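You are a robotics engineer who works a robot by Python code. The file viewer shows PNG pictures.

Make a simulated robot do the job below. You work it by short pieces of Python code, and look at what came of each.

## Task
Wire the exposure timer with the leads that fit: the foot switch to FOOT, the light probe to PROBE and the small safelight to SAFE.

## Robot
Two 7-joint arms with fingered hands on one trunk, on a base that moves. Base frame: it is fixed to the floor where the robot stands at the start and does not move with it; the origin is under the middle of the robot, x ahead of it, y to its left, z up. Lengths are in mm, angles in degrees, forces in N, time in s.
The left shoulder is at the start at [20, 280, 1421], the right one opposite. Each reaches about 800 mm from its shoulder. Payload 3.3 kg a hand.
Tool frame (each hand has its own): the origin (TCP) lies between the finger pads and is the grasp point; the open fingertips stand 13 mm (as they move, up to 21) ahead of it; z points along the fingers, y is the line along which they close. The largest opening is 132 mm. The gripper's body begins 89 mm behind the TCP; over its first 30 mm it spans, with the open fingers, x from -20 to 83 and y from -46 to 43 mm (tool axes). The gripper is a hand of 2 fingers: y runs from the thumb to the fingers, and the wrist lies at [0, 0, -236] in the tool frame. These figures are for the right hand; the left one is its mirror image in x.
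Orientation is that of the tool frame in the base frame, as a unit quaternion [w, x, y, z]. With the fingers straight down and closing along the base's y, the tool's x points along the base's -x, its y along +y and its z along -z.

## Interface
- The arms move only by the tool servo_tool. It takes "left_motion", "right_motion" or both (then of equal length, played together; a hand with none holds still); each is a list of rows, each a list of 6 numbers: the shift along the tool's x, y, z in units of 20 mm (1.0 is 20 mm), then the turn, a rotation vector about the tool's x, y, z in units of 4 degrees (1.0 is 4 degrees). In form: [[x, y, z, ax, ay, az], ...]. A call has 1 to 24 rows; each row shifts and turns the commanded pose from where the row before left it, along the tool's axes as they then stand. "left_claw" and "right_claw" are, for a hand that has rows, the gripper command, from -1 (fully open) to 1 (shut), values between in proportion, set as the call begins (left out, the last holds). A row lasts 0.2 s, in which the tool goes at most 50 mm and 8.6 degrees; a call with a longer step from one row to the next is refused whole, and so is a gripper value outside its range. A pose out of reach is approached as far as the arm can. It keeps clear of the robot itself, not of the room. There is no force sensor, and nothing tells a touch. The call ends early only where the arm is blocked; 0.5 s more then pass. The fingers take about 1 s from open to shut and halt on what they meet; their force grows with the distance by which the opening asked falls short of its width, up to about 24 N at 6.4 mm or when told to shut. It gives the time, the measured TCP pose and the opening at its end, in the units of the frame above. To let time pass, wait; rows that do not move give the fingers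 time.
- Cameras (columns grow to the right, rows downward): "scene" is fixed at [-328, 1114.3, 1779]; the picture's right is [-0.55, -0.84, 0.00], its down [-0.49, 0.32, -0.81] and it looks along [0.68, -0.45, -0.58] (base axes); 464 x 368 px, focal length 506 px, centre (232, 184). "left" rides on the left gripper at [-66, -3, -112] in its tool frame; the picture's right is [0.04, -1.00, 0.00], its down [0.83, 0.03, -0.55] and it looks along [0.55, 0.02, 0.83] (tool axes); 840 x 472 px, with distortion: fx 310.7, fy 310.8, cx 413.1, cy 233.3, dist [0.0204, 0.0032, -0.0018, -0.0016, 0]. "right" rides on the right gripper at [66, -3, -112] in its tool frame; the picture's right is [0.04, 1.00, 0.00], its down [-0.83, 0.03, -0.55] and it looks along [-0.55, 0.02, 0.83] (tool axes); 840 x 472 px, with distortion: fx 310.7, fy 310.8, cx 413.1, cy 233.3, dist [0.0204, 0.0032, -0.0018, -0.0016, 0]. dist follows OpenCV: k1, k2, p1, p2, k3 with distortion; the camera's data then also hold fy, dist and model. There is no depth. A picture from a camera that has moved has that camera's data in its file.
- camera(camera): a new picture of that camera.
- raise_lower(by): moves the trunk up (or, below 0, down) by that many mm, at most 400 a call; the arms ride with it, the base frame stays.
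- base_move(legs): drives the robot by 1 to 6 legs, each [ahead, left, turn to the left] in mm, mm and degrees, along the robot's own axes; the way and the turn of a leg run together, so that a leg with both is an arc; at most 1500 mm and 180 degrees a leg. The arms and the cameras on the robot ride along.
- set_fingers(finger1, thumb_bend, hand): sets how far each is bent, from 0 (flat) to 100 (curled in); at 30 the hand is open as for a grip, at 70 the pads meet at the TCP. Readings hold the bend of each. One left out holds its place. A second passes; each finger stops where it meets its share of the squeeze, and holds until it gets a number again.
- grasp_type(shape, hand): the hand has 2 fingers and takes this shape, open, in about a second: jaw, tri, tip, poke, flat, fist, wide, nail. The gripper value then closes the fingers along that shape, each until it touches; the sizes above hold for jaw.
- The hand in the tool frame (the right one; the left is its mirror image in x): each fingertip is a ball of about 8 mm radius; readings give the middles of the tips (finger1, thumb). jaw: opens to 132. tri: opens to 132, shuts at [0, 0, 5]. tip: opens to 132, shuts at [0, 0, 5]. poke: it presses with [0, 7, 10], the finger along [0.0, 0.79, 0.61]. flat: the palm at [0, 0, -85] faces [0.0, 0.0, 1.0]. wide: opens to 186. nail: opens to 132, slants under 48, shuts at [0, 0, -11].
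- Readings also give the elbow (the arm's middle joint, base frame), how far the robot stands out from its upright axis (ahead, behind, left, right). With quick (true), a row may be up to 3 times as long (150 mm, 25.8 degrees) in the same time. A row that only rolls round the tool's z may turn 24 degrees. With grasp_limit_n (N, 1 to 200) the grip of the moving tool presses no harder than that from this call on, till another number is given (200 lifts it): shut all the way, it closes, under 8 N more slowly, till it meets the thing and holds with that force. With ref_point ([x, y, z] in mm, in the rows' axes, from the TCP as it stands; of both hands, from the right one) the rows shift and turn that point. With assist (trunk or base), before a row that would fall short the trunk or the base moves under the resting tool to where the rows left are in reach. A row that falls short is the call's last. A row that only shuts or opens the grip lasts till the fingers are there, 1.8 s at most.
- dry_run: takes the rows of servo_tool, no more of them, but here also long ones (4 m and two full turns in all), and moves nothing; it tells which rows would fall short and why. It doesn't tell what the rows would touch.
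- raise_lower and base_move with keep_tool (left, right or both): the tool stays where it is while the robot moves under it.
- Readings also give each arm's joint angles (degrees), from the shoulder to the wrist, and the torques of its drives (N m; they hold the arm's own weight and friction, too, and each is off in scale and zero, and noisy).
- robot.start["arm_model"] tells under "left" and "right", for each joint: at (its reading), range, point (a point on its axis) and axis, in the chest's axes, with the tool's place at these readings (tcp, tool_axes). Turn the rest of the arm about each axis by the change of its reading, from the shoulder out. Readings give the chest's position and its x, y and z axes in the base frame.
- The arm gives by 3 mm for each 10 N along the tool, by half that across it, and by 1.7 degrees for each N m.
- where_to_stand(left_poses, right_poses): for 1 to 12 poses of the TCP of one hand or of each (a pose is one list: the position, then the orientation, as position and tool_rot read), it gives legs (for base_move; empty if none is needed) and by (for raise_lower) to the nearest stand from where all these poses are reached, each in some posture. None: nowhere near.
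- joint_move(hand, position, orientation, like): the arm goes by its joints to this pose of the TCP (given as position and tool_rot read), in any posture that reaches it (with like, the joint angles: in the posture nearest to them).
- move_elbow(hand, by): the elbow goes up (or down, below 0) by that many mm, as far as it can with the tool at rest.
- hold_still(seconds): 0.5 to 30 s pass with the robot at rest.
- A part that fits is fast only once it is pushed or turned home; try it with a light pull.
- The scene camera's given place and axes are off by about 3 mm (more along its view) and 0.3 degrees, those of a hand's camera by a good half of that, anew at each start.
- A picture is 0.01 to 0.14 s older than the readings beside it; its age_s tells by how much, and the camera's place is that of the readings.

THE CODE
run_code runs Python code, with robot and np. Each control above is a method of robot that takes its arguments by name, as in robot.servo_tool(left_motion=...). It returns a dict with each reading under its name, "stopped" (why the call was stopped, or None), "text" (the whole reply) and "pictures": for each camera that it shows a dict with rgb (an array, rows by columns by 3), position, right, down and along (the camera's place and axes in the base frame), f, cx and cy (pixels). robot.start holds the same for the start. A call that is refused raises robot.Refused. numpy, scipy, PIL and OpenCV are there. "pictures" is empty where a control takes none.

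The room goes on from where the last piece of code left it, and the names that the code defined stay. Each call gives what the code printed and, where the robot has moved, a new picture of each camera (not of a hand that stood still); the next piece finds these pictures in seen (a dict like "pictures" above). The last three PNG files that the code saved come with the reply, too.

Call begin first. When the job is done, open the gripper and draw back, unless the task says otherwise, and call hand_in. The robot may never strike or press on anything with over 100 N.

Request:
begin()

```text
The code runs in /workdir/runs/start0.
time: 0.0
left_position: [400.5, 426.7, 1189.5]
left_tool_rot: [0.0, 0.0, 1.0, -0.001]
left_width: 132.1
left_shape: jaw
left_bend: [30.0, 30.0]
left_fingertips: [[-0.4, 73.3, 4.9], [0.0, -74.7, 5.4]]
left_joint angles: [119.4, 51.2, -119.7, 90.1, -83.9, 17.8, -144.8]
left_joint torques: [13.22, -3.62, 5.15, -2.18, 0.02, 0.13, 0.07]
left_elbow: [204.2, 491.5, 1505.3]
right_position: [347.3, 5.0, 1271.2]
right_tool_rot: [0.0, 0.0, 1.0, 0.0]
right_width: 131.8
right_shape: jaw
right_bend: [30.0, 30.0]
right_fingertips: [[0.1, 73.7, 4.8], [-0.2, -74.1, 5.2]]
right_joint angles: [123.0, -12.1, -97.9, 75.4, -83.8, 34.7, 87.2]
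right_joint torques: [11.62, 4.01, 3.35, -3.14, -0.17, -0.07, -0.18]
right_elbow: [256.2, -193.1, 1570.4]
trunk travel left (down, up): [-702.0, 59.0]
robot x, y, heading: [-2.0, 2.9, 0.1]
stands out: [492.0, 280.0, 568.0, 339.0]
chest position: [6.1, 3.3, 1419.9]
chest axes: [[1.0, 0.0, -0.0043], [0.0, 1.0, -0.0022], [0.0043, 0.0022, 1.0]]
at 0 s; pictures: scene, right, left
```

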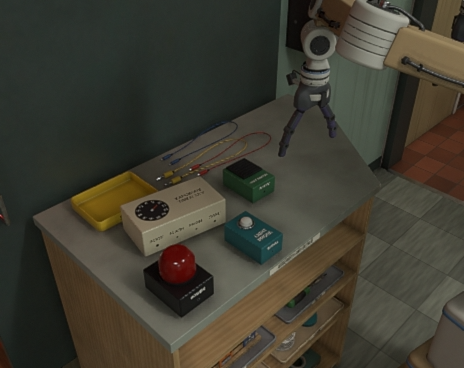

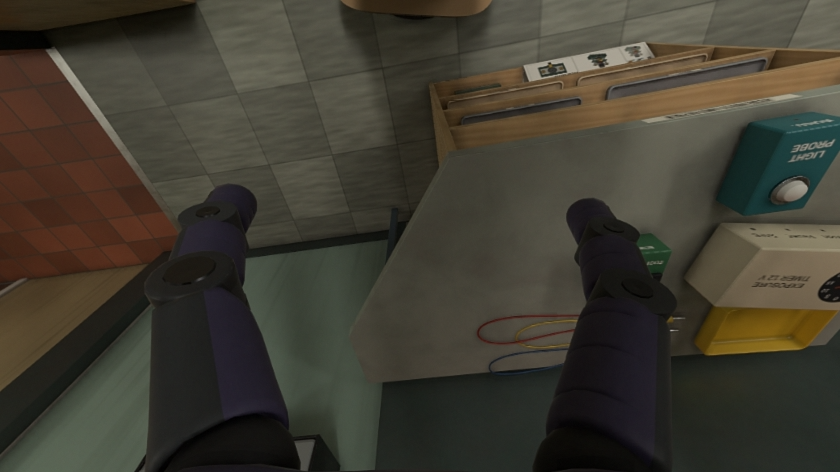

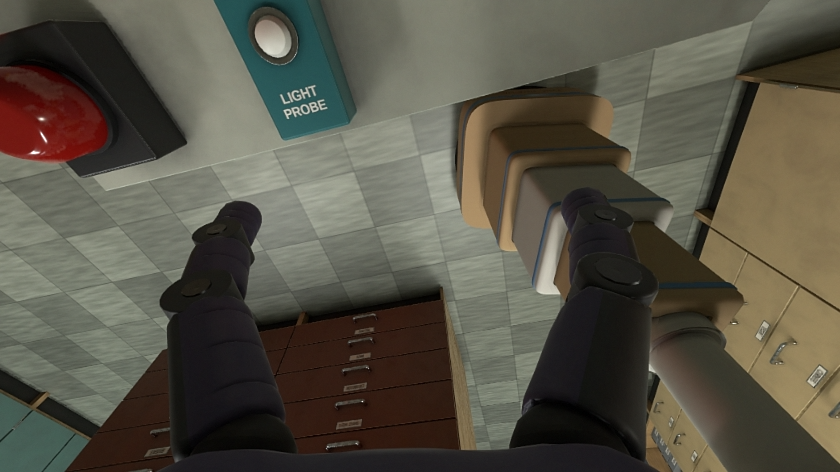

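```python
import numpy as np, cv2
from PIL import Image
s=robot.start
print(s.keys())
print(s['arm_model'])
for k,p in s['pictures'].items():
    print(k,{a:b for a,b in p.items() if a!='rgb'})
im=s['pictures']['scene']['rgb']
Image.fromarray(im[90:350,20:390]).resize((370*4,260*4),Image.LANCZOS).save('a.png')
im=s['pictures']['right']['rgb']
Image.fromarray(im[80:400,440:840]).resize((400*3,320*3),Image.LANCZOS).save('b.png')
```

```text
dict_keys(['stopped', 'text', 'time', 'left_position', 'left_tool_rot', 'left_width', 'left_shape', 'left_bend', 'left_fingertips', 'left_joint angles', 'left_joint torques', 'left_elbow', 'right_position', 'right_tool_rot', 'right_width', 'right_shape', 'right_bend', 'right_fingertips', 'right_joint angles', 'right_joint torques', 'right_elbow', 'trunk travel left (down, up)', 'robot x, y, heading', 'stands out', 'chest position', 'chest axes', 'pictures', 'arm_model'])
{'left': {'at': [119.44, 51.15, -119.67, 90.11, -83.91, 17.79, -144.78], 'range': [[-66.0, 170.0], [-23.0, 147.0], [-147.0, 147.0], [2.0, 144.0], [-84.0, 84.0], [-115.0, 115.0], [-172.0, 172.0]], 'point': [[14.8, 211.1, 1.4], [14.8, 277.1, 1.6], [62.4, 345.1, 28.8], [197.1, 488.3, 89.7], [377.3, 402.1, 79.2], [390.2, 420.0, 12.0], [390.6, 420.2, -43.0]], 'axis': [[0.0, -1.0, -0.0022], [-0.4946, -0.0019, 0.8691], [-0.5451, -0.7782, -0.3119], [0.0947, 0.3126, -0.9452], [-0.5468, -0.7771, -0.3118], [-0.8172, 0.5764, -0.0034], [-0.0066, -0.0034, 1.0]], 'slides': [False, False, False, False, False, False, False], 'tcp': [391.8, 420.8, -224.4], 'tool_axes': [[-1.0, -0.0004, -0.0066], [-0.0004, 1.0, 0.0034], [0.0066, 0.0034, -1.0]]}, 'right': {'at': [122.99, -12.07, -97.94, 75.41, -83.77, 34.74, 87.16], 'range': [[-66.0, 170.0], [-23.0, 147.0], [-147.0, 147.0], [2.0, 144.0],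 [-84.0, 84.0], [-115.0, 115.0], [-172.0, 172.0]], 'point': [[14.8, -217.2, 0.5], [14.8, -283.3, 0.4], [86.3, -265.1, 47.2], [250.3, -195.3, 150.0], [295.5, -0.5, 149.5], [336.2, -2.2, 91.7], [336.6, -2.0, 36.7]], 'axis': [[0.0, -1.0, -0.0022], [0.5476, 0.0018, -0.8367], [0.8182, 0.2079, 0.536], [-0.5665, 0.1333, 0.8132], [0.8165, -0.0428, 0.5758], [0.0494, 0.9988, 0.0042], [0.0076, 0.0038, -1.0]], 'slides': [False, False, False, False, False, False, False], 'tcp': [338.0, -1.3, -144.7], 'tool_axes': [[-1.0, -0.0002, -0.0076], [-0.0002, 1.0, 0.0038], [0.0076, 0.0038, -1.0]]}}
scene {'position': array([-328. , 1114.3, 1779. ]), 'right': array([-0.55  , -0.8352,  0.    ]), 'down': array([-0.4865,  0.3204, -0.8128]), 'along': array([ 0.6788, -0.447 , -0.5826]), 'f': 505.5, 'cx': 232.0, 'cy': 184.0, 'age_s': 0.107}
right {'position': array([ 282.5,    1.7, 1383.5]), 'right': array([-4.000e-02,  9.992e-01, -5.000e-04]), 'down': array([0.8323, 0.0336, 0.5534]), 'along': array([ 0.5529,  0.0218, -0.833 ]), 'f': 310.7, 'cx': 413.1, 'cy': 233.3, 'fy': 310.8, 'dist': array([ 0.0204,  0.0032, -0.0018, -0.0016,  0.    ]), 'model': 'radial', 'age_s': 0.033}
left {'position': array([ 464.5,  422.9, 1299.7]), 'right': array([-4.110e-02, -9.992e-01,  9.000e-04]), 'down': array([-0.832 ,  0.0346,  0.5536]), 'along': array([-0.5532,  0.022 , -0.8327]), 'f': 310.7, 'cx': 413.1, 'cy': 233.3, 'fy': 310.8, 'dist': array([ 0.0204,  0.0032, -0.0018, -0.0016,  0.    ]), 'model': 'radial', 'age_s': 0.033}
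at 0 s; pictures: a.png, b.png
```

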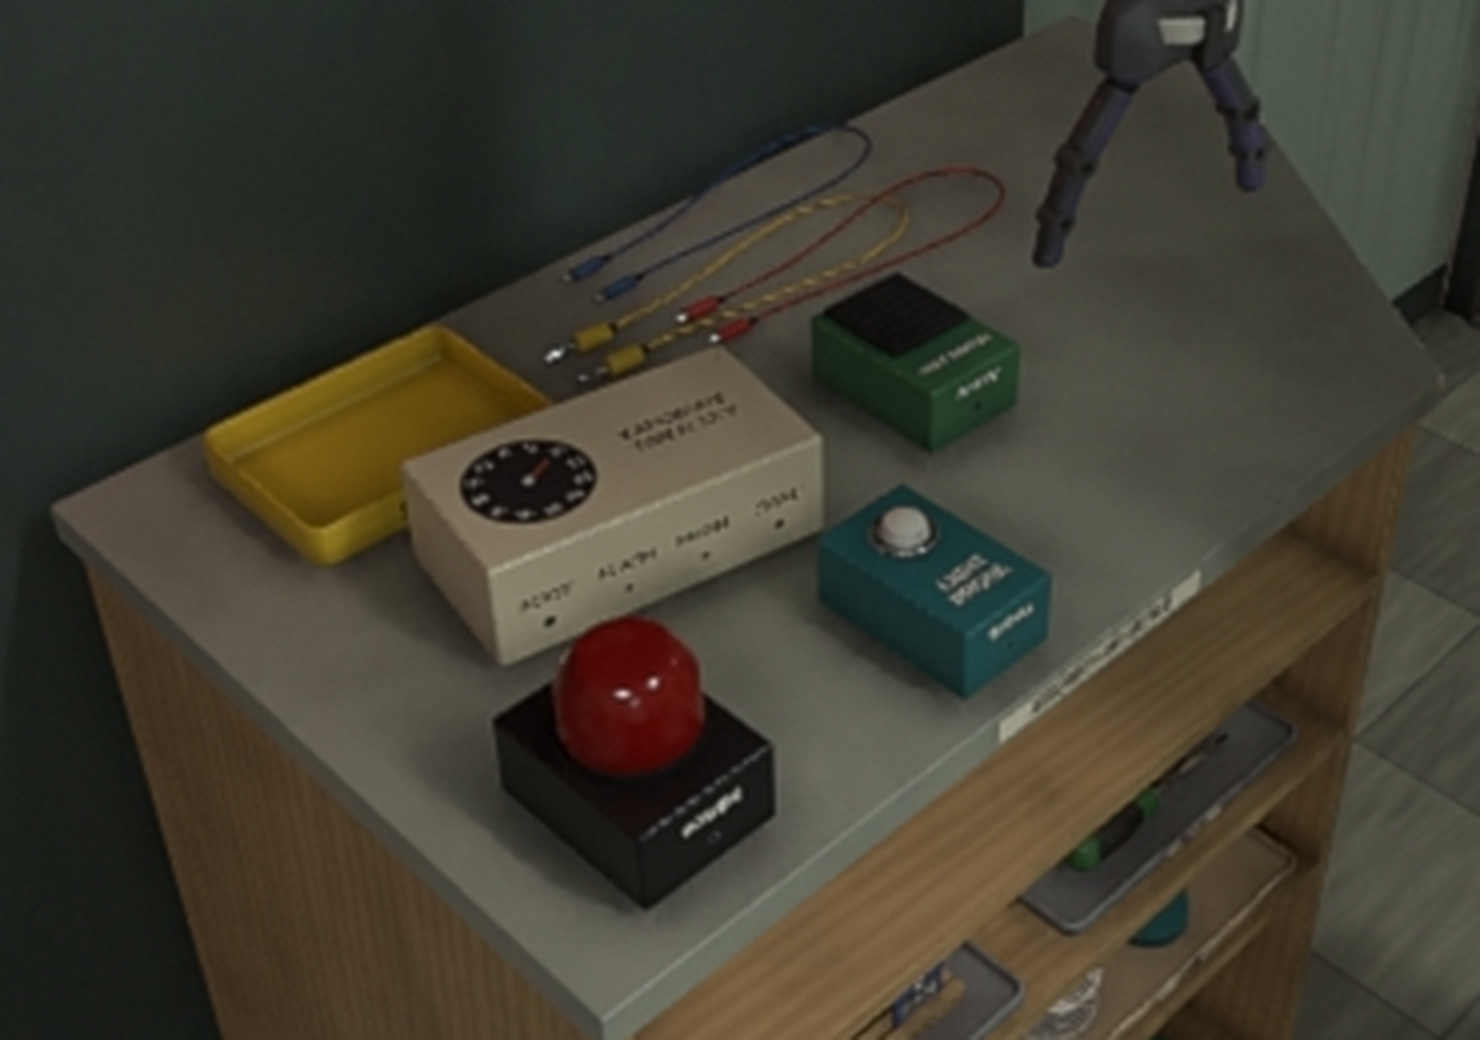

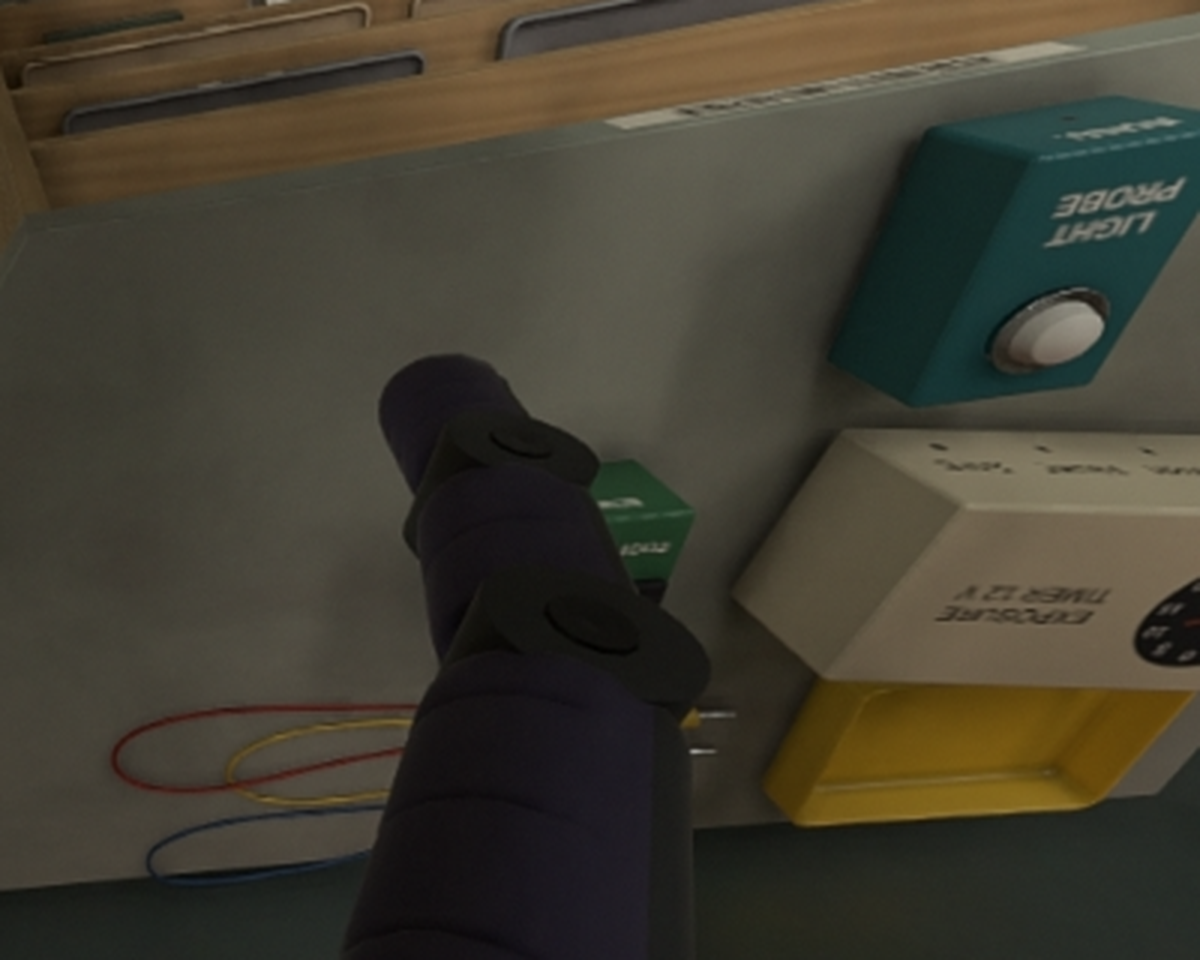

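```python
from scipy.spatial.transform import Rotation as Rot
from scipy.optimize import least_squares
np.set_printoptions(precision=2,suppress=True,linewidth=150)
def q2R(q): return Rot.from_quat([q[1],q[2],q[3],q[0]]).as_matrix()
def R2q(R):
    q=Rot.from_matrix(R).as_quat(); return [float(q[3]),float(q[0]),float(q[1]),float(q[2])]
def Kd(p):
    K=np.array([[p['f'],0,p['cx']],[0,p.get('fy',p['f']),p['cy']],[0,0,1.]]); d=np.array(p.get('dist',np.zeros(5)),float); return K,d
def camR(p):
    M=np.stack([p['right'],p['down'],p['along']],1); U,_,V=np.linalg.svd(M); return U@V
def ray(p,u,v):
    K,d=Kd(p); x=cv2.undistortPoints(np.array([[[u,v]]],float),K,d)[0,0]
    r=camR(p)@np.array([x[0],x[1],1.]); return np.array(p['position'],float),r/np.linalg.norm(r)
def proj(p,X):
    X=np.atleast_2d(np.array(X,float)); K,d=Kd(p); Y=(X-p['position'])@camR(p)
    return cv2.projectPoints(Y,np.zeros(3),np.zeros(3),K,d)[0][:,0,:]
def onz(p,u,v,z):
    o,r=ray(p,u,v); return o+r*(z-o[2])/r[2]
def onplane(p,u,v,P,n):
    o,r=ray(p,u,v); return o+r*np.dot(np.array(P)-o,n)/np.dot(r,n)
def tri(*obs):
    A=np.zeros((3,3));b=np.zeros(3);rs=[]
    for p,u,v in obs:
        o,r=ray(p,u,v);M=np.eye(3)-np.outer(r,r);A+=M;b+=M@o;rs.append((o,M))
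    X=np.linalg.solve(A,b); return X,np.array([np.linalg.norm(M@(X-o)) for o,M in rs])
def crop(p,x0,y0,x1,y1,sc,name,gain=1.0,grid=10,pts=None):
    im=p['rgb'] if isinstance(p,dict) else p
    x0=int(max(0,x0));y0=int(max(0,y0));x1=int(min(im.shape[1],x1));y1=int(min(im.shape[0],y1))
    c=np.clip(im[y0:y1,x0:x1].astype(float)*gain,0,255).astype(np.uint8)
    c=cv2.resize(c,None,fx=sc,fy=sc,interpolation=cv2.INTER_CUBIC)
    if grid:
        for x in range((x0//grid+1)*grid,x1,grid):
            X=int((x-x0+0.5)*sc); cv2.line(c,(X,0),(X,8),(255,255,0),1)
            if x%(grid*2)==0: cv2.putText(c,str(x),(X-12,22),0,0.4,(255,255,0),1)
        for y in range((y0//grid+1)*grid,y1,grid):
            Y=int((y-y0+0.5)*sc); cv2.line(c,(0,Y),(8,Y),(255,255,0),1)
            if y%(grid*2)==0: cv2.putText(c,str(y),(10,Y+4),0,0.4,(255,255,0),1)
    if pts is not None:
        for (u,v) in pts:
            X=int(round((u-x0+0.5)*sc-0.5));Y=int(round((v-y0+0.5)*sc-0.5))
            cv2.drawMarker(c,(X,Y),(0,255,0),cv2.MARKER_CROSS,9,1)
    if name: Image.fromarray(c).save(name)
    return c
S0=s['pictures']['scene'];R0=s['pictures']['right'];L0=s['pictures']['left']
def sc(x,y): return (S0,20+x/4,90+y/4)
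def rr(x,y): return (R0,440+x/3,80+y/3)
print('timer top FR',tri(sc(822,437),rr(965,507)))
print('timer top BR',tri(sc(722,348),rr(825,680)))
print('timer bot FR',tri(sc(822,530),rr(848,430)))
print('probe dome',tri(sc(903,522),rr(1065,330),(L0,272,36)))
print('probe top FR',tri(sc(1050,580),rr(1035,158),(L0,350,122)))
print('counter FL',tri(sc(605,1020),(L0,104,190)))
print('counter FR',tri(sc(1442,378),(R0,449,152)))
```

```text
timer top FR (array([554.12, 554.83, 983.81]), array([1.99, 1.99]))
timer top BR (array([680.07, 556.53, 983.5 ]), array([3.61, 3.61]))
timer bot FR (array([552.54, 557.26, 908.45]), array([2.94, 2.94]))
probe dome (array([461.77, 549.97, 971.33]), array([2.76, 0.73, 3.22]))
probe top FR (array([384.33, 495.51, 957.37]), array([2.39, 3.27, 3.49]))
counter FL (array([287.83, 858.1 , 899.33]), array([0.97, 0.97]))
counter FR (array([450.67,  66.93, 895.98]), array([3.01, 3.01]))
at 0 s; pictures: none, as the robot has not moved
```

```python
Z=902
for n,(x,y,z) in dict(cFL=(605,1020,Z),cFR=(1442,378,Z),cBL=(55,508,Z),cBR=(1075,18,Z),
 timerFL=(503,665,Z),timerFR=(822,530,Z),tTFL=(490,572,982),tTBL=(405,465,982),tTBR=(722,348,982),tTFR=(822,437,982),
 probeFL=(965,697,Z),probeFR=(1048,640,Z),probeBL=(820,598,Z),
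 footFL=(932,452,Z),footFR=(1018,400,Z),footBL=(812,382,Z),
 safeFL=(645,908,Z),safeFR=(773,815,Z),safeBL=(500,782,Z),
 trayFL=(325,565,Z),trayBR=(440,328,Z+25),trayBL=(207,440,Z+25),
 blue1=(585,268,Z+5),blue2=(617,288,Z+5),red1=(702,308,Z+5),red2=(735,331,Z+5),yel1=(595,337,Z+7),yel2=(627,358,Z+7),
 blueloop=(868,145,Z),redloop=(1002,190,Z),yelloop=(905,215,Z)).items():
    print(n,onz(*sc(x,y),z))
print(s['text'])
```

```text
cFL [286.89 859.37 902.  ]
cFR [448.87  73.93 902.  ]
cBL [862.38 978.32 902.  ]
cBR [1077.91  -80.27  902.  ]
timerFL [554.5  789.57 902.  ]
timerFR [554.94 553.82 902.  ]
tTFL [550.56 791.23 982.  ]
tTBL [674.66 792.15 982.  ]
tTBR [676.19 557.11 982.  ]
tTFR [553.19 554.23 982.  ]
probeFL [374.19 566.51 902.  ]
probeFR [386.26 493.13 902.  ]
probeBL [498.37 591.77 902.  ]
footFL [584.14 442.49 902.  ]
footFR [600.22 353.97 902.  ]
footBL [702.2  467.85 902.  ]
safeFL [339.35 807.22 902.  ]
safeFR [357.84 713.98 902.  ]
safeBL [466.7  833.31 902.  ]
trayFL [704.9  846.56 902.  ]
trayBR [884.11 681.55 927.  ]
trayBL [845.42 873.23 927.  ]
blue1 [927.62 539.33 907.  ]
blue2 [887.63 531.77 907.  ]
red1 [826.16 490.04 907.  ]
red2 [784.84 484.84 907.  ]
yel1 [833.79 579.16 909.  ]
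yel2 [795.94 572.06 909.  ]
blueloop [977.46 233.41 902.  ]
redloop [849.31 181.52 902.  ]
yelloop [860.96 274.18 902.  ]
time: 0.0
left_position: [400.5, 426.7, 1189.5]
left_tool_rot: [0.0, 0.0, 1.0, -0.001]
left_width: 132.1
left_shape: jaw
left_bend: [30.0, 30.0]
left_fingertips: [[-0.4, 73.3, 4.9], [0.0, -74.7, 5.4]]
left_joint angles: [119.4, 51.2, -119.7, 90.1, -83.9, 17.8, -144.8]
left_joint torques: [13.22, -3.62, 5.15, -2.18, 0.02, 0.13, 0.07]
left_elbow: [204.2, 491.5, 1505.3]
right_position: [347.3, 5.0, 1271.2]
right_tool_rot: [0.0, 0.0, 1.0, 0.0]
right_width: 131.8
right_shape: jaw
right_bend: [30.0, 30.0]
right_fingertips: [[0.1, 73.7, 4.8], [-0.2, -74.1, 5.2]]
right_joint angles: [123.0, -12.1, -97.9, 75.4, -83.8, 34.7, 87.2]
right_joint torques: [11.62, 4.01, 3.35, -3.14, -0.17, -0.07, -0.18]
right_elbow: [256.2, -193.1, 1570.4]
trunk travel left (down, up): [-702.0, 59.0]
robot x, y, heading: [-2.0, 2.9, 0.1]
stands out: [492.0, 280.0, 568.0, 339.0]
chest position: [6.1, 3.3, 1419.9]
chest axes: [[1.0, 0.0, -0.0043], [0.0, 1.0, -0.0022], [0.0043, 0.0022, 1.0]]
at 0 s; pictures: none, as the robot has not moved
```

```python
ST={'r':s}
def upd(r):
    ST['r']=r
    if r.get('stopped'): print('STOPPED:',r['stopped'])
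    return r
def pose(h):
    r=ST['r']; return np.array(r[h+'_position'],float),q2R(r[h+'_tool_rot'])
def Rz(a): return Rot.from_euler('z',a,degrees=True).as_matrix()
def Ry(a): return Rot.from_euler('y',a,degrees=True).as_matrix()
def Rx(a): return Rot.from_euler('x',a,degrees=True).as_matrix()
DOWN=np.diag([-1.,1,-1])
def HR(h,yaw,tilt=0,roll=0):
    # hand pointing down, its camera looking towards azimuth yaw; tilt>0: fingers point forward (towards yaw)
    B=DOWN if h=='right' else Rz(180)@DOWN
    return Rz(yaw)@Rx(roll)@Ry(-tilt)@B
def mkrows(p0,R0_,p1,R1,step=30,astep=7,n=None):
    rv=Rot.from_matrix(R0_.T@R1).as_rotvec()
    if n is None: n=int(max(1,np.ceil(np.linalg.norm(p1-p0)/step),np.ceil(np.degrees(np.linalg.norm(rv))/astep)))
    rows=[];R=R0_.copy();dR=Rot.from_rotvec(rv/n).as_matrix()
    for i in range(n):
        d=R.T@((p1-p0)/n)
        rows.append([float(x) for x in list(d/20)+list(np.degrees(rv/n)/4)]);R=R@dR
    return rows
def play(h,rows,claw=None,**kw):
    r=None
    for i in range(0,len(rows),24):
        a={h+'_motion':rows[i:i+24]}
        if claw is not None: a[h+'_claw']=float(claw)
        r=upd(robot.servo_tool(**a,**kw))
        if r.get('stopped'): break
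    return r
def move(h,p=None,R=None,step=30,astep=7,claw=None,quiet=False,**kw):
    p0,R0_=pose(h); p=p0 if p is None else np.array(p,float); R=R0_ if R is None else R
    r=play(h,mkrows(p0,R0_,p,R,step,astep),claw,**kw)
    p1,R1=pose(h); e=np.degrees(Rot.from_matrix(R1@R.T).as_rotvec())
    if not quiet: print(h,'at',p1,'err',p1-p,'rot err',e,'w',r[h+'_width'])
    return r
def dry(h,p,R):
    p0,R0_=pose(h); rows=mkrows(p0,R0_,np.array(p,float),R,n=12)
    r=robot.dry_run(**{h+'_motion':rows}); print(r['text']); return r
def show(keys=('joint angles','elbow')):
    r=ST['r']
    for h in('left','right'): print(h,r[h+'_position'],r[h+'_width'],[r[h+'_'+k] for k in keys])
    print(r['robot x, y, heading'],r['chest position'],r['chest axes'][2],r['trunk travel left (down, up)'],r['stands out'],r['time'])
def cam(c): return robot.camera(camera=c)['pictures'][c]
print('base corners',onz(L0,465,98,150),onz(L0,610,95,150),onz(L0,462,225,150))
p,R=pose('left')
for sg in(1,-1):
    rows=[[0,0,0,0,0,sg*15/4]]*12
    print(robot.dry_run(left_motion=rows)['text'])
```

```text
base corners [249.85 252.05 150.  ] [ 235.43 -239.62  150.  ] [-264.76  238.11  150.  ]
left hand would fall short: row 3, 4, 5, 6, 7, 8, 9, 10, 11, 12 (row 3: joint 3, 7 at its end (1 is at the shoulder); short by 1.0 mm and 11.0 degrees; another posture of the arm reaches the last pose; with assist the robot looks for a place from which the rows are in reach)
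left fingertips at the last pose, as now bent (base frame): [[399.0, 351.0, 1186.0], [399.0, 500.0, 1186.0]]
every row is in reach
left fingertips at the last pose, as now bent (base frame): [[399.0, 351.0, 1186.0], [399.0, 500.0, 1186.0]]
at 0 s; pictures: scene
```

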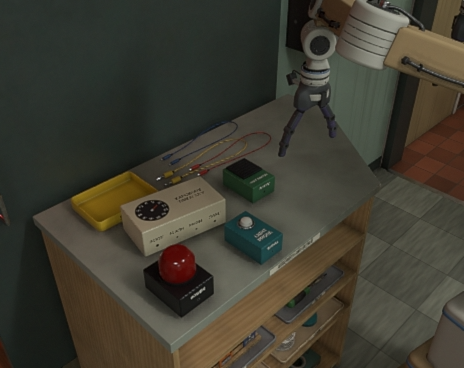

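```python
play('left',[[0,0,0,0,0,-15/4]]*12)
show()
dry('left',[380,640,1150],HR('left',0,15))
```

```text
left [400.1, 427.0, 1190.0] 132.1 [[124.9, 49.3, -129.2, 91.8, -77.8, 21.4, 37.1], [201.0, 487.0, 1526.5]]
right [347.5, 4.8, 1271.4] 131.8 [[123.1, -12.2, -98.1, 75.1, -83.9, 35.0, 86.9], [252.9, -192.4, 1566.9]]
[-2.0, 2.9, 0.1] [5.3, 3.6, 1419.0] [0.0042, 0.0021, 1.0] [-702.0, 59.0] [449.0, 280.0, 565.0, 339.0] 3.0
every row is in reach
left fingertips at the last pose, as now bent (base frame): [[380.0, 564.0, 1147.0], [380.0, 713.0, 1147.0]]
at 3 s; pictures: scene, left
```

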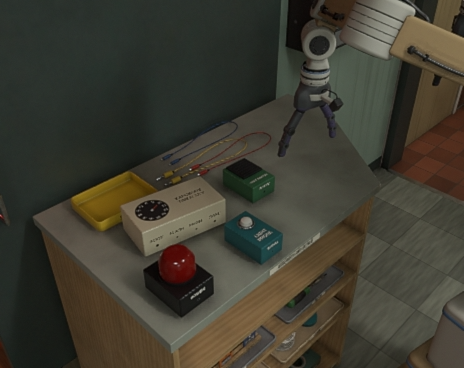

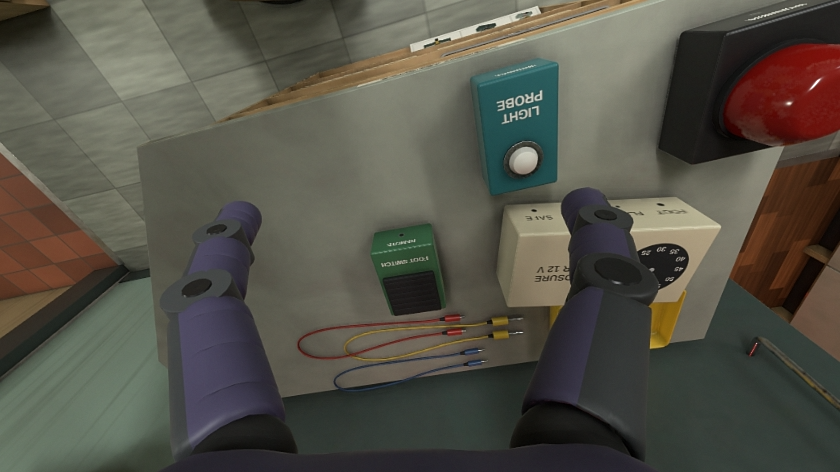

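```python
L1=seen['left']
r=move('left',[400,640,1100],HR('left',0,15))
L2=cam('left')
c=crop(L2,200,0,700,330,3,None,1.2,0); Image.fromarray(c[::-1,::-1]).save('a.png')
show()
```

```text
left at [ 399.5  638.3 1101. ] err [-0.5 -1.7  1. ] rot err [ 0.01  0.3  -0.11] w 132.1
left [399.5, 638.3, 1101.0] 132.1 [[106.4, 71.5, -123.4, 62.8, -61.3, 14.3, -5.2], [138.0, 551.2, 1438.5]]
right [347.5, 4.9, 1271.4] 131.8 [[122.8, -11.9, -98.1, 75.5, -83.7, 34.6, 87.0], [257.7, -192.0, 1570.3]]
[-2.0, 2.9, 0.1] [4.7, 4.0, 1421.7] [0.0038, 0.0029, 1.0] [-702.0, 59.0] [411.0, 280.0, 721.0, 338.0] 5.9
at 6 s; pictures: scene, left, a.png
```

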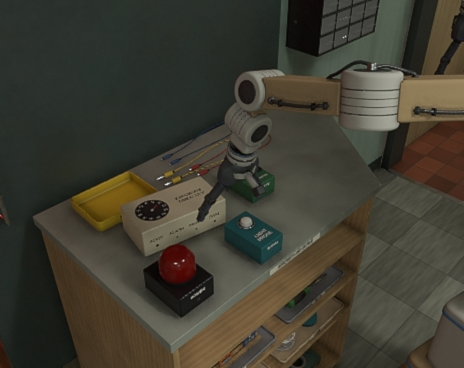

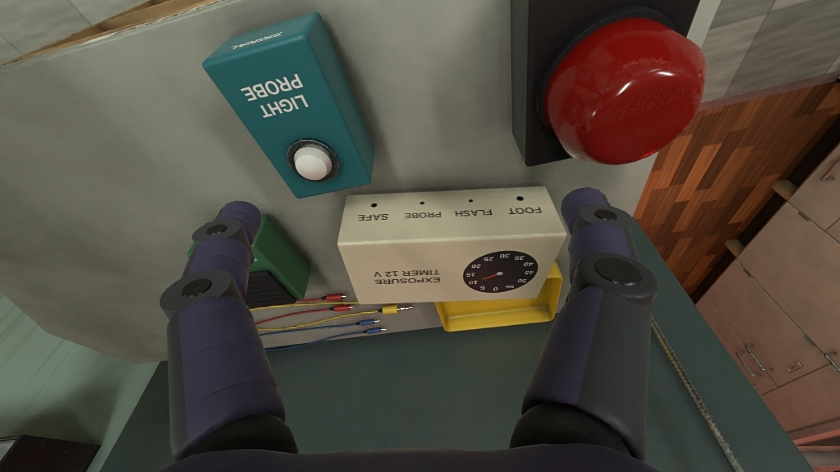

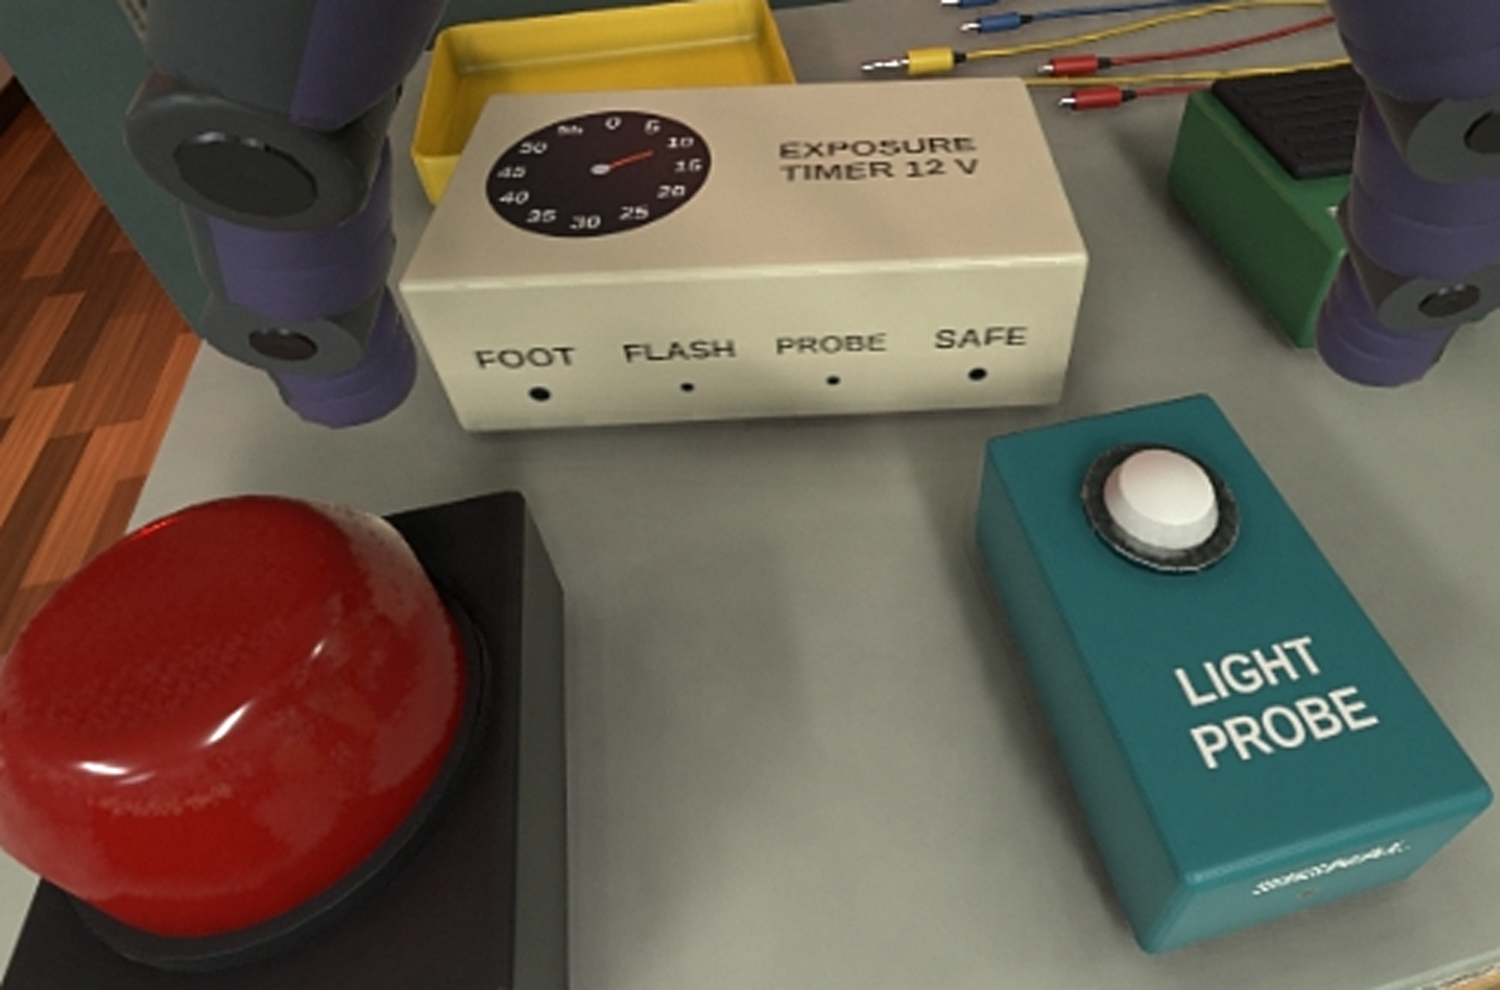

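```python
move('left',[400,330,1230],HR('left',0,15))
r=upd(robot.base_move(legs=[[0,0,11.5],[0,430,0],[100,0,0]]))
show()
A=11.5
def uv(u,v,z): return Rz(A)@np.array([u,v,z],float)
def touv(p): return Rz(-A)@np.array(p,float)
for h in('left','right'):
  for tilt in (0,20):
    R=Rz(A)@Ry(-tilt)@HR(h,80)
    print(h,tilt,robot.where_to_stand(**{h+'_poses':[[888,532,912]+R2q(R)]})['text'])
```

```text
left at [ 399.3  328.8 1231.4] err [-0.7 -1.2  1.4] rot err [-0.01 -0.06  0.11] w 132.1
left [331.1, 851.1, 1231.8] 132.1 [[131.8, 48.6, -120.4, 120.0, -73.0, 9.9, 68.3], [92.1, 956.6, 1546.2]]
right [346.8, 522.2, 1271.6] 131.8 [[123.2, -12.3, -98.1, 74.9, -83.9, 35.1, 86.8], [295.9, 312.6, 1567.3]]
[9.7, 447.4, 11.3] [11.7, 452.0, 1417.9] [0.0036, 0.0027, 1.0] [-701.0, 60.0] [410.0, 286.0, 556.0, 339.0] 14.4
left 0 legs: [[600.0, -825.0, 0.0], [0.0, 0.0, -15.0]]
by: -200.0
left 20 legs: [[600.0, -825.0, 0.0]]
by: -300.0
right 0 legs: None
by: None
right 20 legs: [[0.0, -75.0, 0.0], [0.0, 0.0, 90.0]]
by: -300.0
at 14 s; pictures: scene, right, left
```

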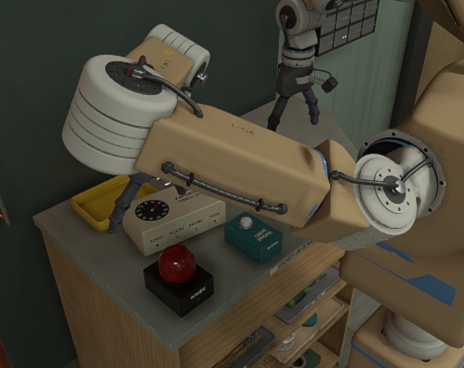

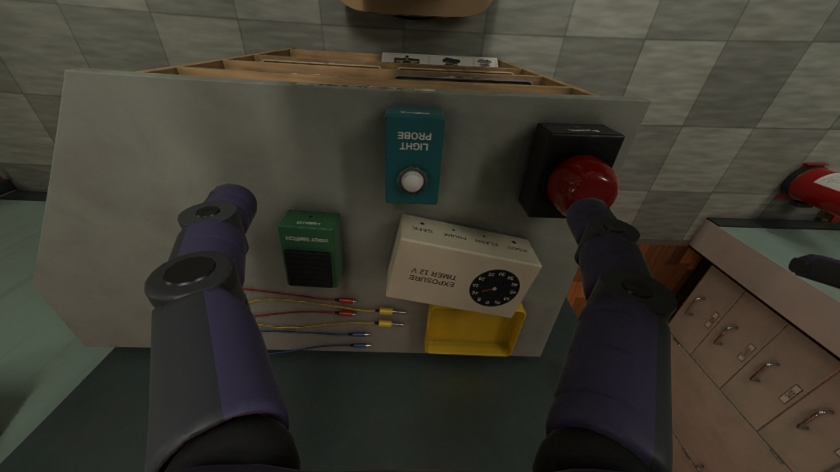

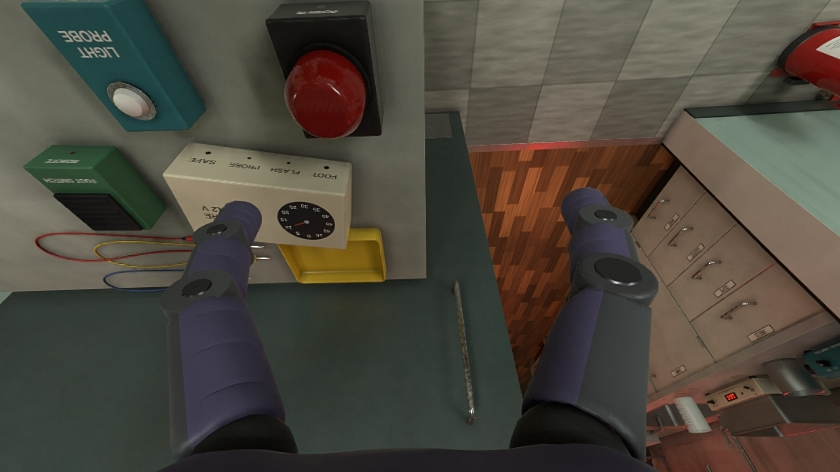

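```python
R1=seen['right'];L3=seen['left']
r=upd(robot.raise_lower(by=-100)); print(r['text'])
```

```text
time: 16.2
left_position: [331.0, 850.7, 1132.0]
left_tool_rot: [-0.015, 0.986, 0.102, 0.132]
left_width: 132.1
left_shape: jaw
left_bend: [30.0, 30.0]
left_fingertips: [[-0.4, 73.3, 4.9], [0.0, -74.7, 5.4]]
left_joint angles: [121.1, 51.4, -104.2, 119.2, -83.7, 7.3, 67.0]
left_joint torques: [11.22, -3.19, 5.13, -3.01, 0.13, -0.15, 0.06]
left_elbow: [101.0, 968.1, 1417.6]
right_position: [345.4, 522.7, 1173.1]
right_tool_rot: [0.0, -0.102, 0.995, -0.001]
right_width: 131.8
right_shape: jaw
right_bend: [30.0, 30.0]
right_fingertips: [[0.1, 73.7, 4.8], [-0.2, -74.1, 5.2]]
right_joint angles: [123.7, -12.2, -98.3, 75.3, -83.5, 35.3, 87.1]
right_joint torques: [11.2, 3.65, 2.83, -3.41, -0.08, -0.09, -0.23]
right_elbow: [296.3, 314.2, 1471.8]
trunk travel left (down, up): [-601.0, 160.0]
robot x, y, heading: [9.6, 447.4, 11.3]
stands out: [410.0, 286.0, 559.0, 340.0]
chest position: [11.8, 450.7, 1319.7]
chest axes: [[0.9792, 0.2029, -0.0081], [-0.203, 0.9792, -0.0018], [0.0076, 0.0034, 1.0]]
at 16 s; pictures: scene, right, left
```

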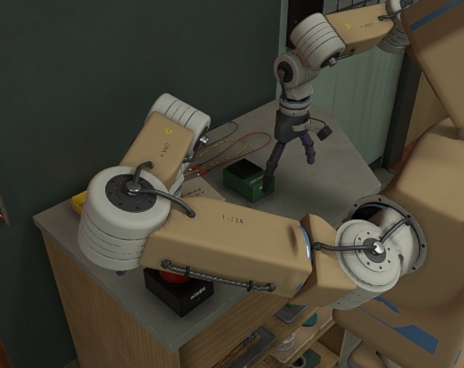

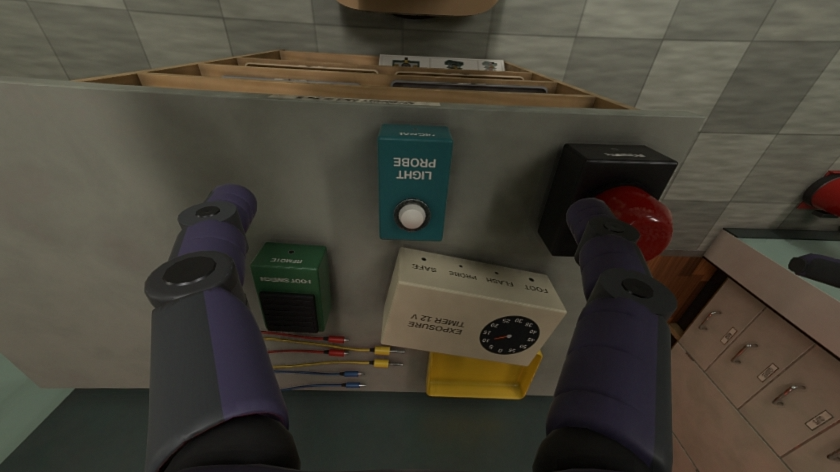

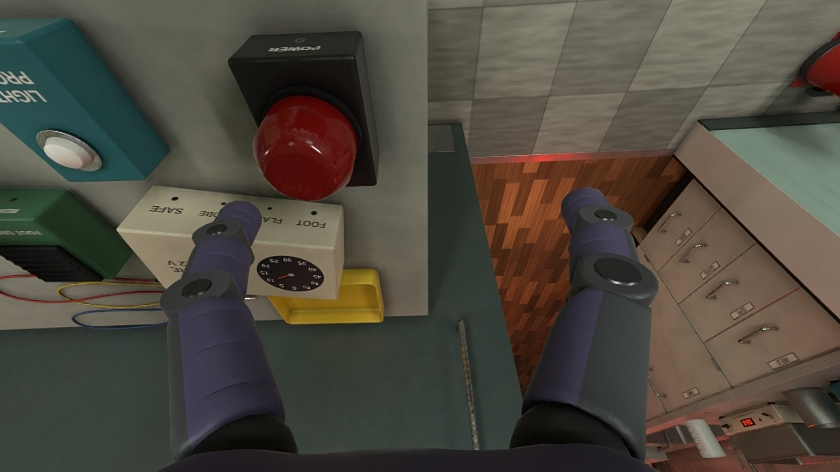

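```python
R2=seen['right'];L4=seen['left']
AM=s['arm_model']
def fk(h,q,full=False):
    m=AM[h];R=np.eye(3);t=np.zeros(3);pts=[]
    for i in range(7):
        a=np.array(m['axis'][i]);a=a/np.linalg.norm(a);p=np.array(m['point'][i])
        pts.append(R@p+t)
        Ri=Rot.from_rotvec(a*np.radians(q[i]-m['at'][i])).as_matrix()
        t=R@(p-Ri@p)+t;R=R@Ri
    P=R@np.array(m['tcp'])+t;T=R@np.array(m['tool_axes']).T
    return (P,T,np.array(pts)) if full else (P,T)
def chest():
    r=ST['r'];return np.array(r['chest position']),np.array(r['chest axes']).T
for h in('left','right'):
    P,T=fk(h,ST['r'][h+'_joint angles']);c,C=chest();print(c+C@P,pose(h)[0],np.degrees(Rot.from_matrix((C@T).T@pose(h)[1]).as_rotvec()))
    for q4 in(2,10,20,30,40,60):
        q=[90,0,0,q4,0,0,0];P,T,pts=fk(h,q,True);print(q4,P,pts[5],np.linalg.norm(pts[5]-pts[1]),pts[3])
crop(R2,250,310,430,410,8,'a.png',1.5)
crop(L1,400,295,540,385,10,'b.png',1.3)
crop(L2,290,275,430,355,10,'c.png',1.3)
```

```text
[ 326.66  845.79 1135.64] [ 331.   850.7 1132. ] [-0.   -0.13 -0.09]
2 [811.81 277.26  22.07] [575.57 277.22  13.  ] 560.8621147722222 [305.93 277.18  30.91]
10 [808.11 277.1   92.56] [575.44 277.14  50.7 ] 562.7604265459674 [305.93 277.18  30.91]
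20 [789.78 276.91 178.82] [567.91 277.03  97.2 ] 561.2840530293976 [305.93 277.18  30.91]
30 [756.74 276.72 260.6 ] [552.41 276.93 141.69] 555.5427843601511 [305.93 277.18  30.91]
40 [710.01 276.55 335.39] [529.43 276.84 182.81] 545.5805296738297 [305.93 277.18  30.91]
60 [581.5  276.25 455.23] [464.   276.67 250.09] 513.3296750756423 [305.93 277.18  30.91]
[ 342.45  517.76 1175.12] [ 345.4  522.7 1173.1] [0.17 0.23 0.06]
2 [ 811.69 -283.31   21.07] [ 575.46 -283.29   11.91] 560.7545982295696 [ 305.89 -283.32   29.77]
10 [ 807.98 -283.47   91.55] [ 575.32 -283.37   49.6 ] 562.6543326103367 [ 305.89 -283.32   29.77]
20 [ 789.62 -283.66  177.8 ] [ 567.79 -283.48   96.09] 561.1804856508925 [ 305.89 -283.32   29.77]
30 [ 756.57 -283.84  259.55] [ 552.29 -283.57  140.56] 555.4425568755565 [ 305.89 -283.32   29.77]
40 [ 709.82 -284.01  334.32] [ 529.31 -283.67  181.66] 545.4844307051626 [ 305.89 -283.32   29.77]
60 [ 581.3  -284.28  454.11] [ 463.89 -283.82  248.92] 513.2440737333559 [ 305.89 -283.32   29.77]
at 16 s; pictures: a.png, b.png, c.png
```

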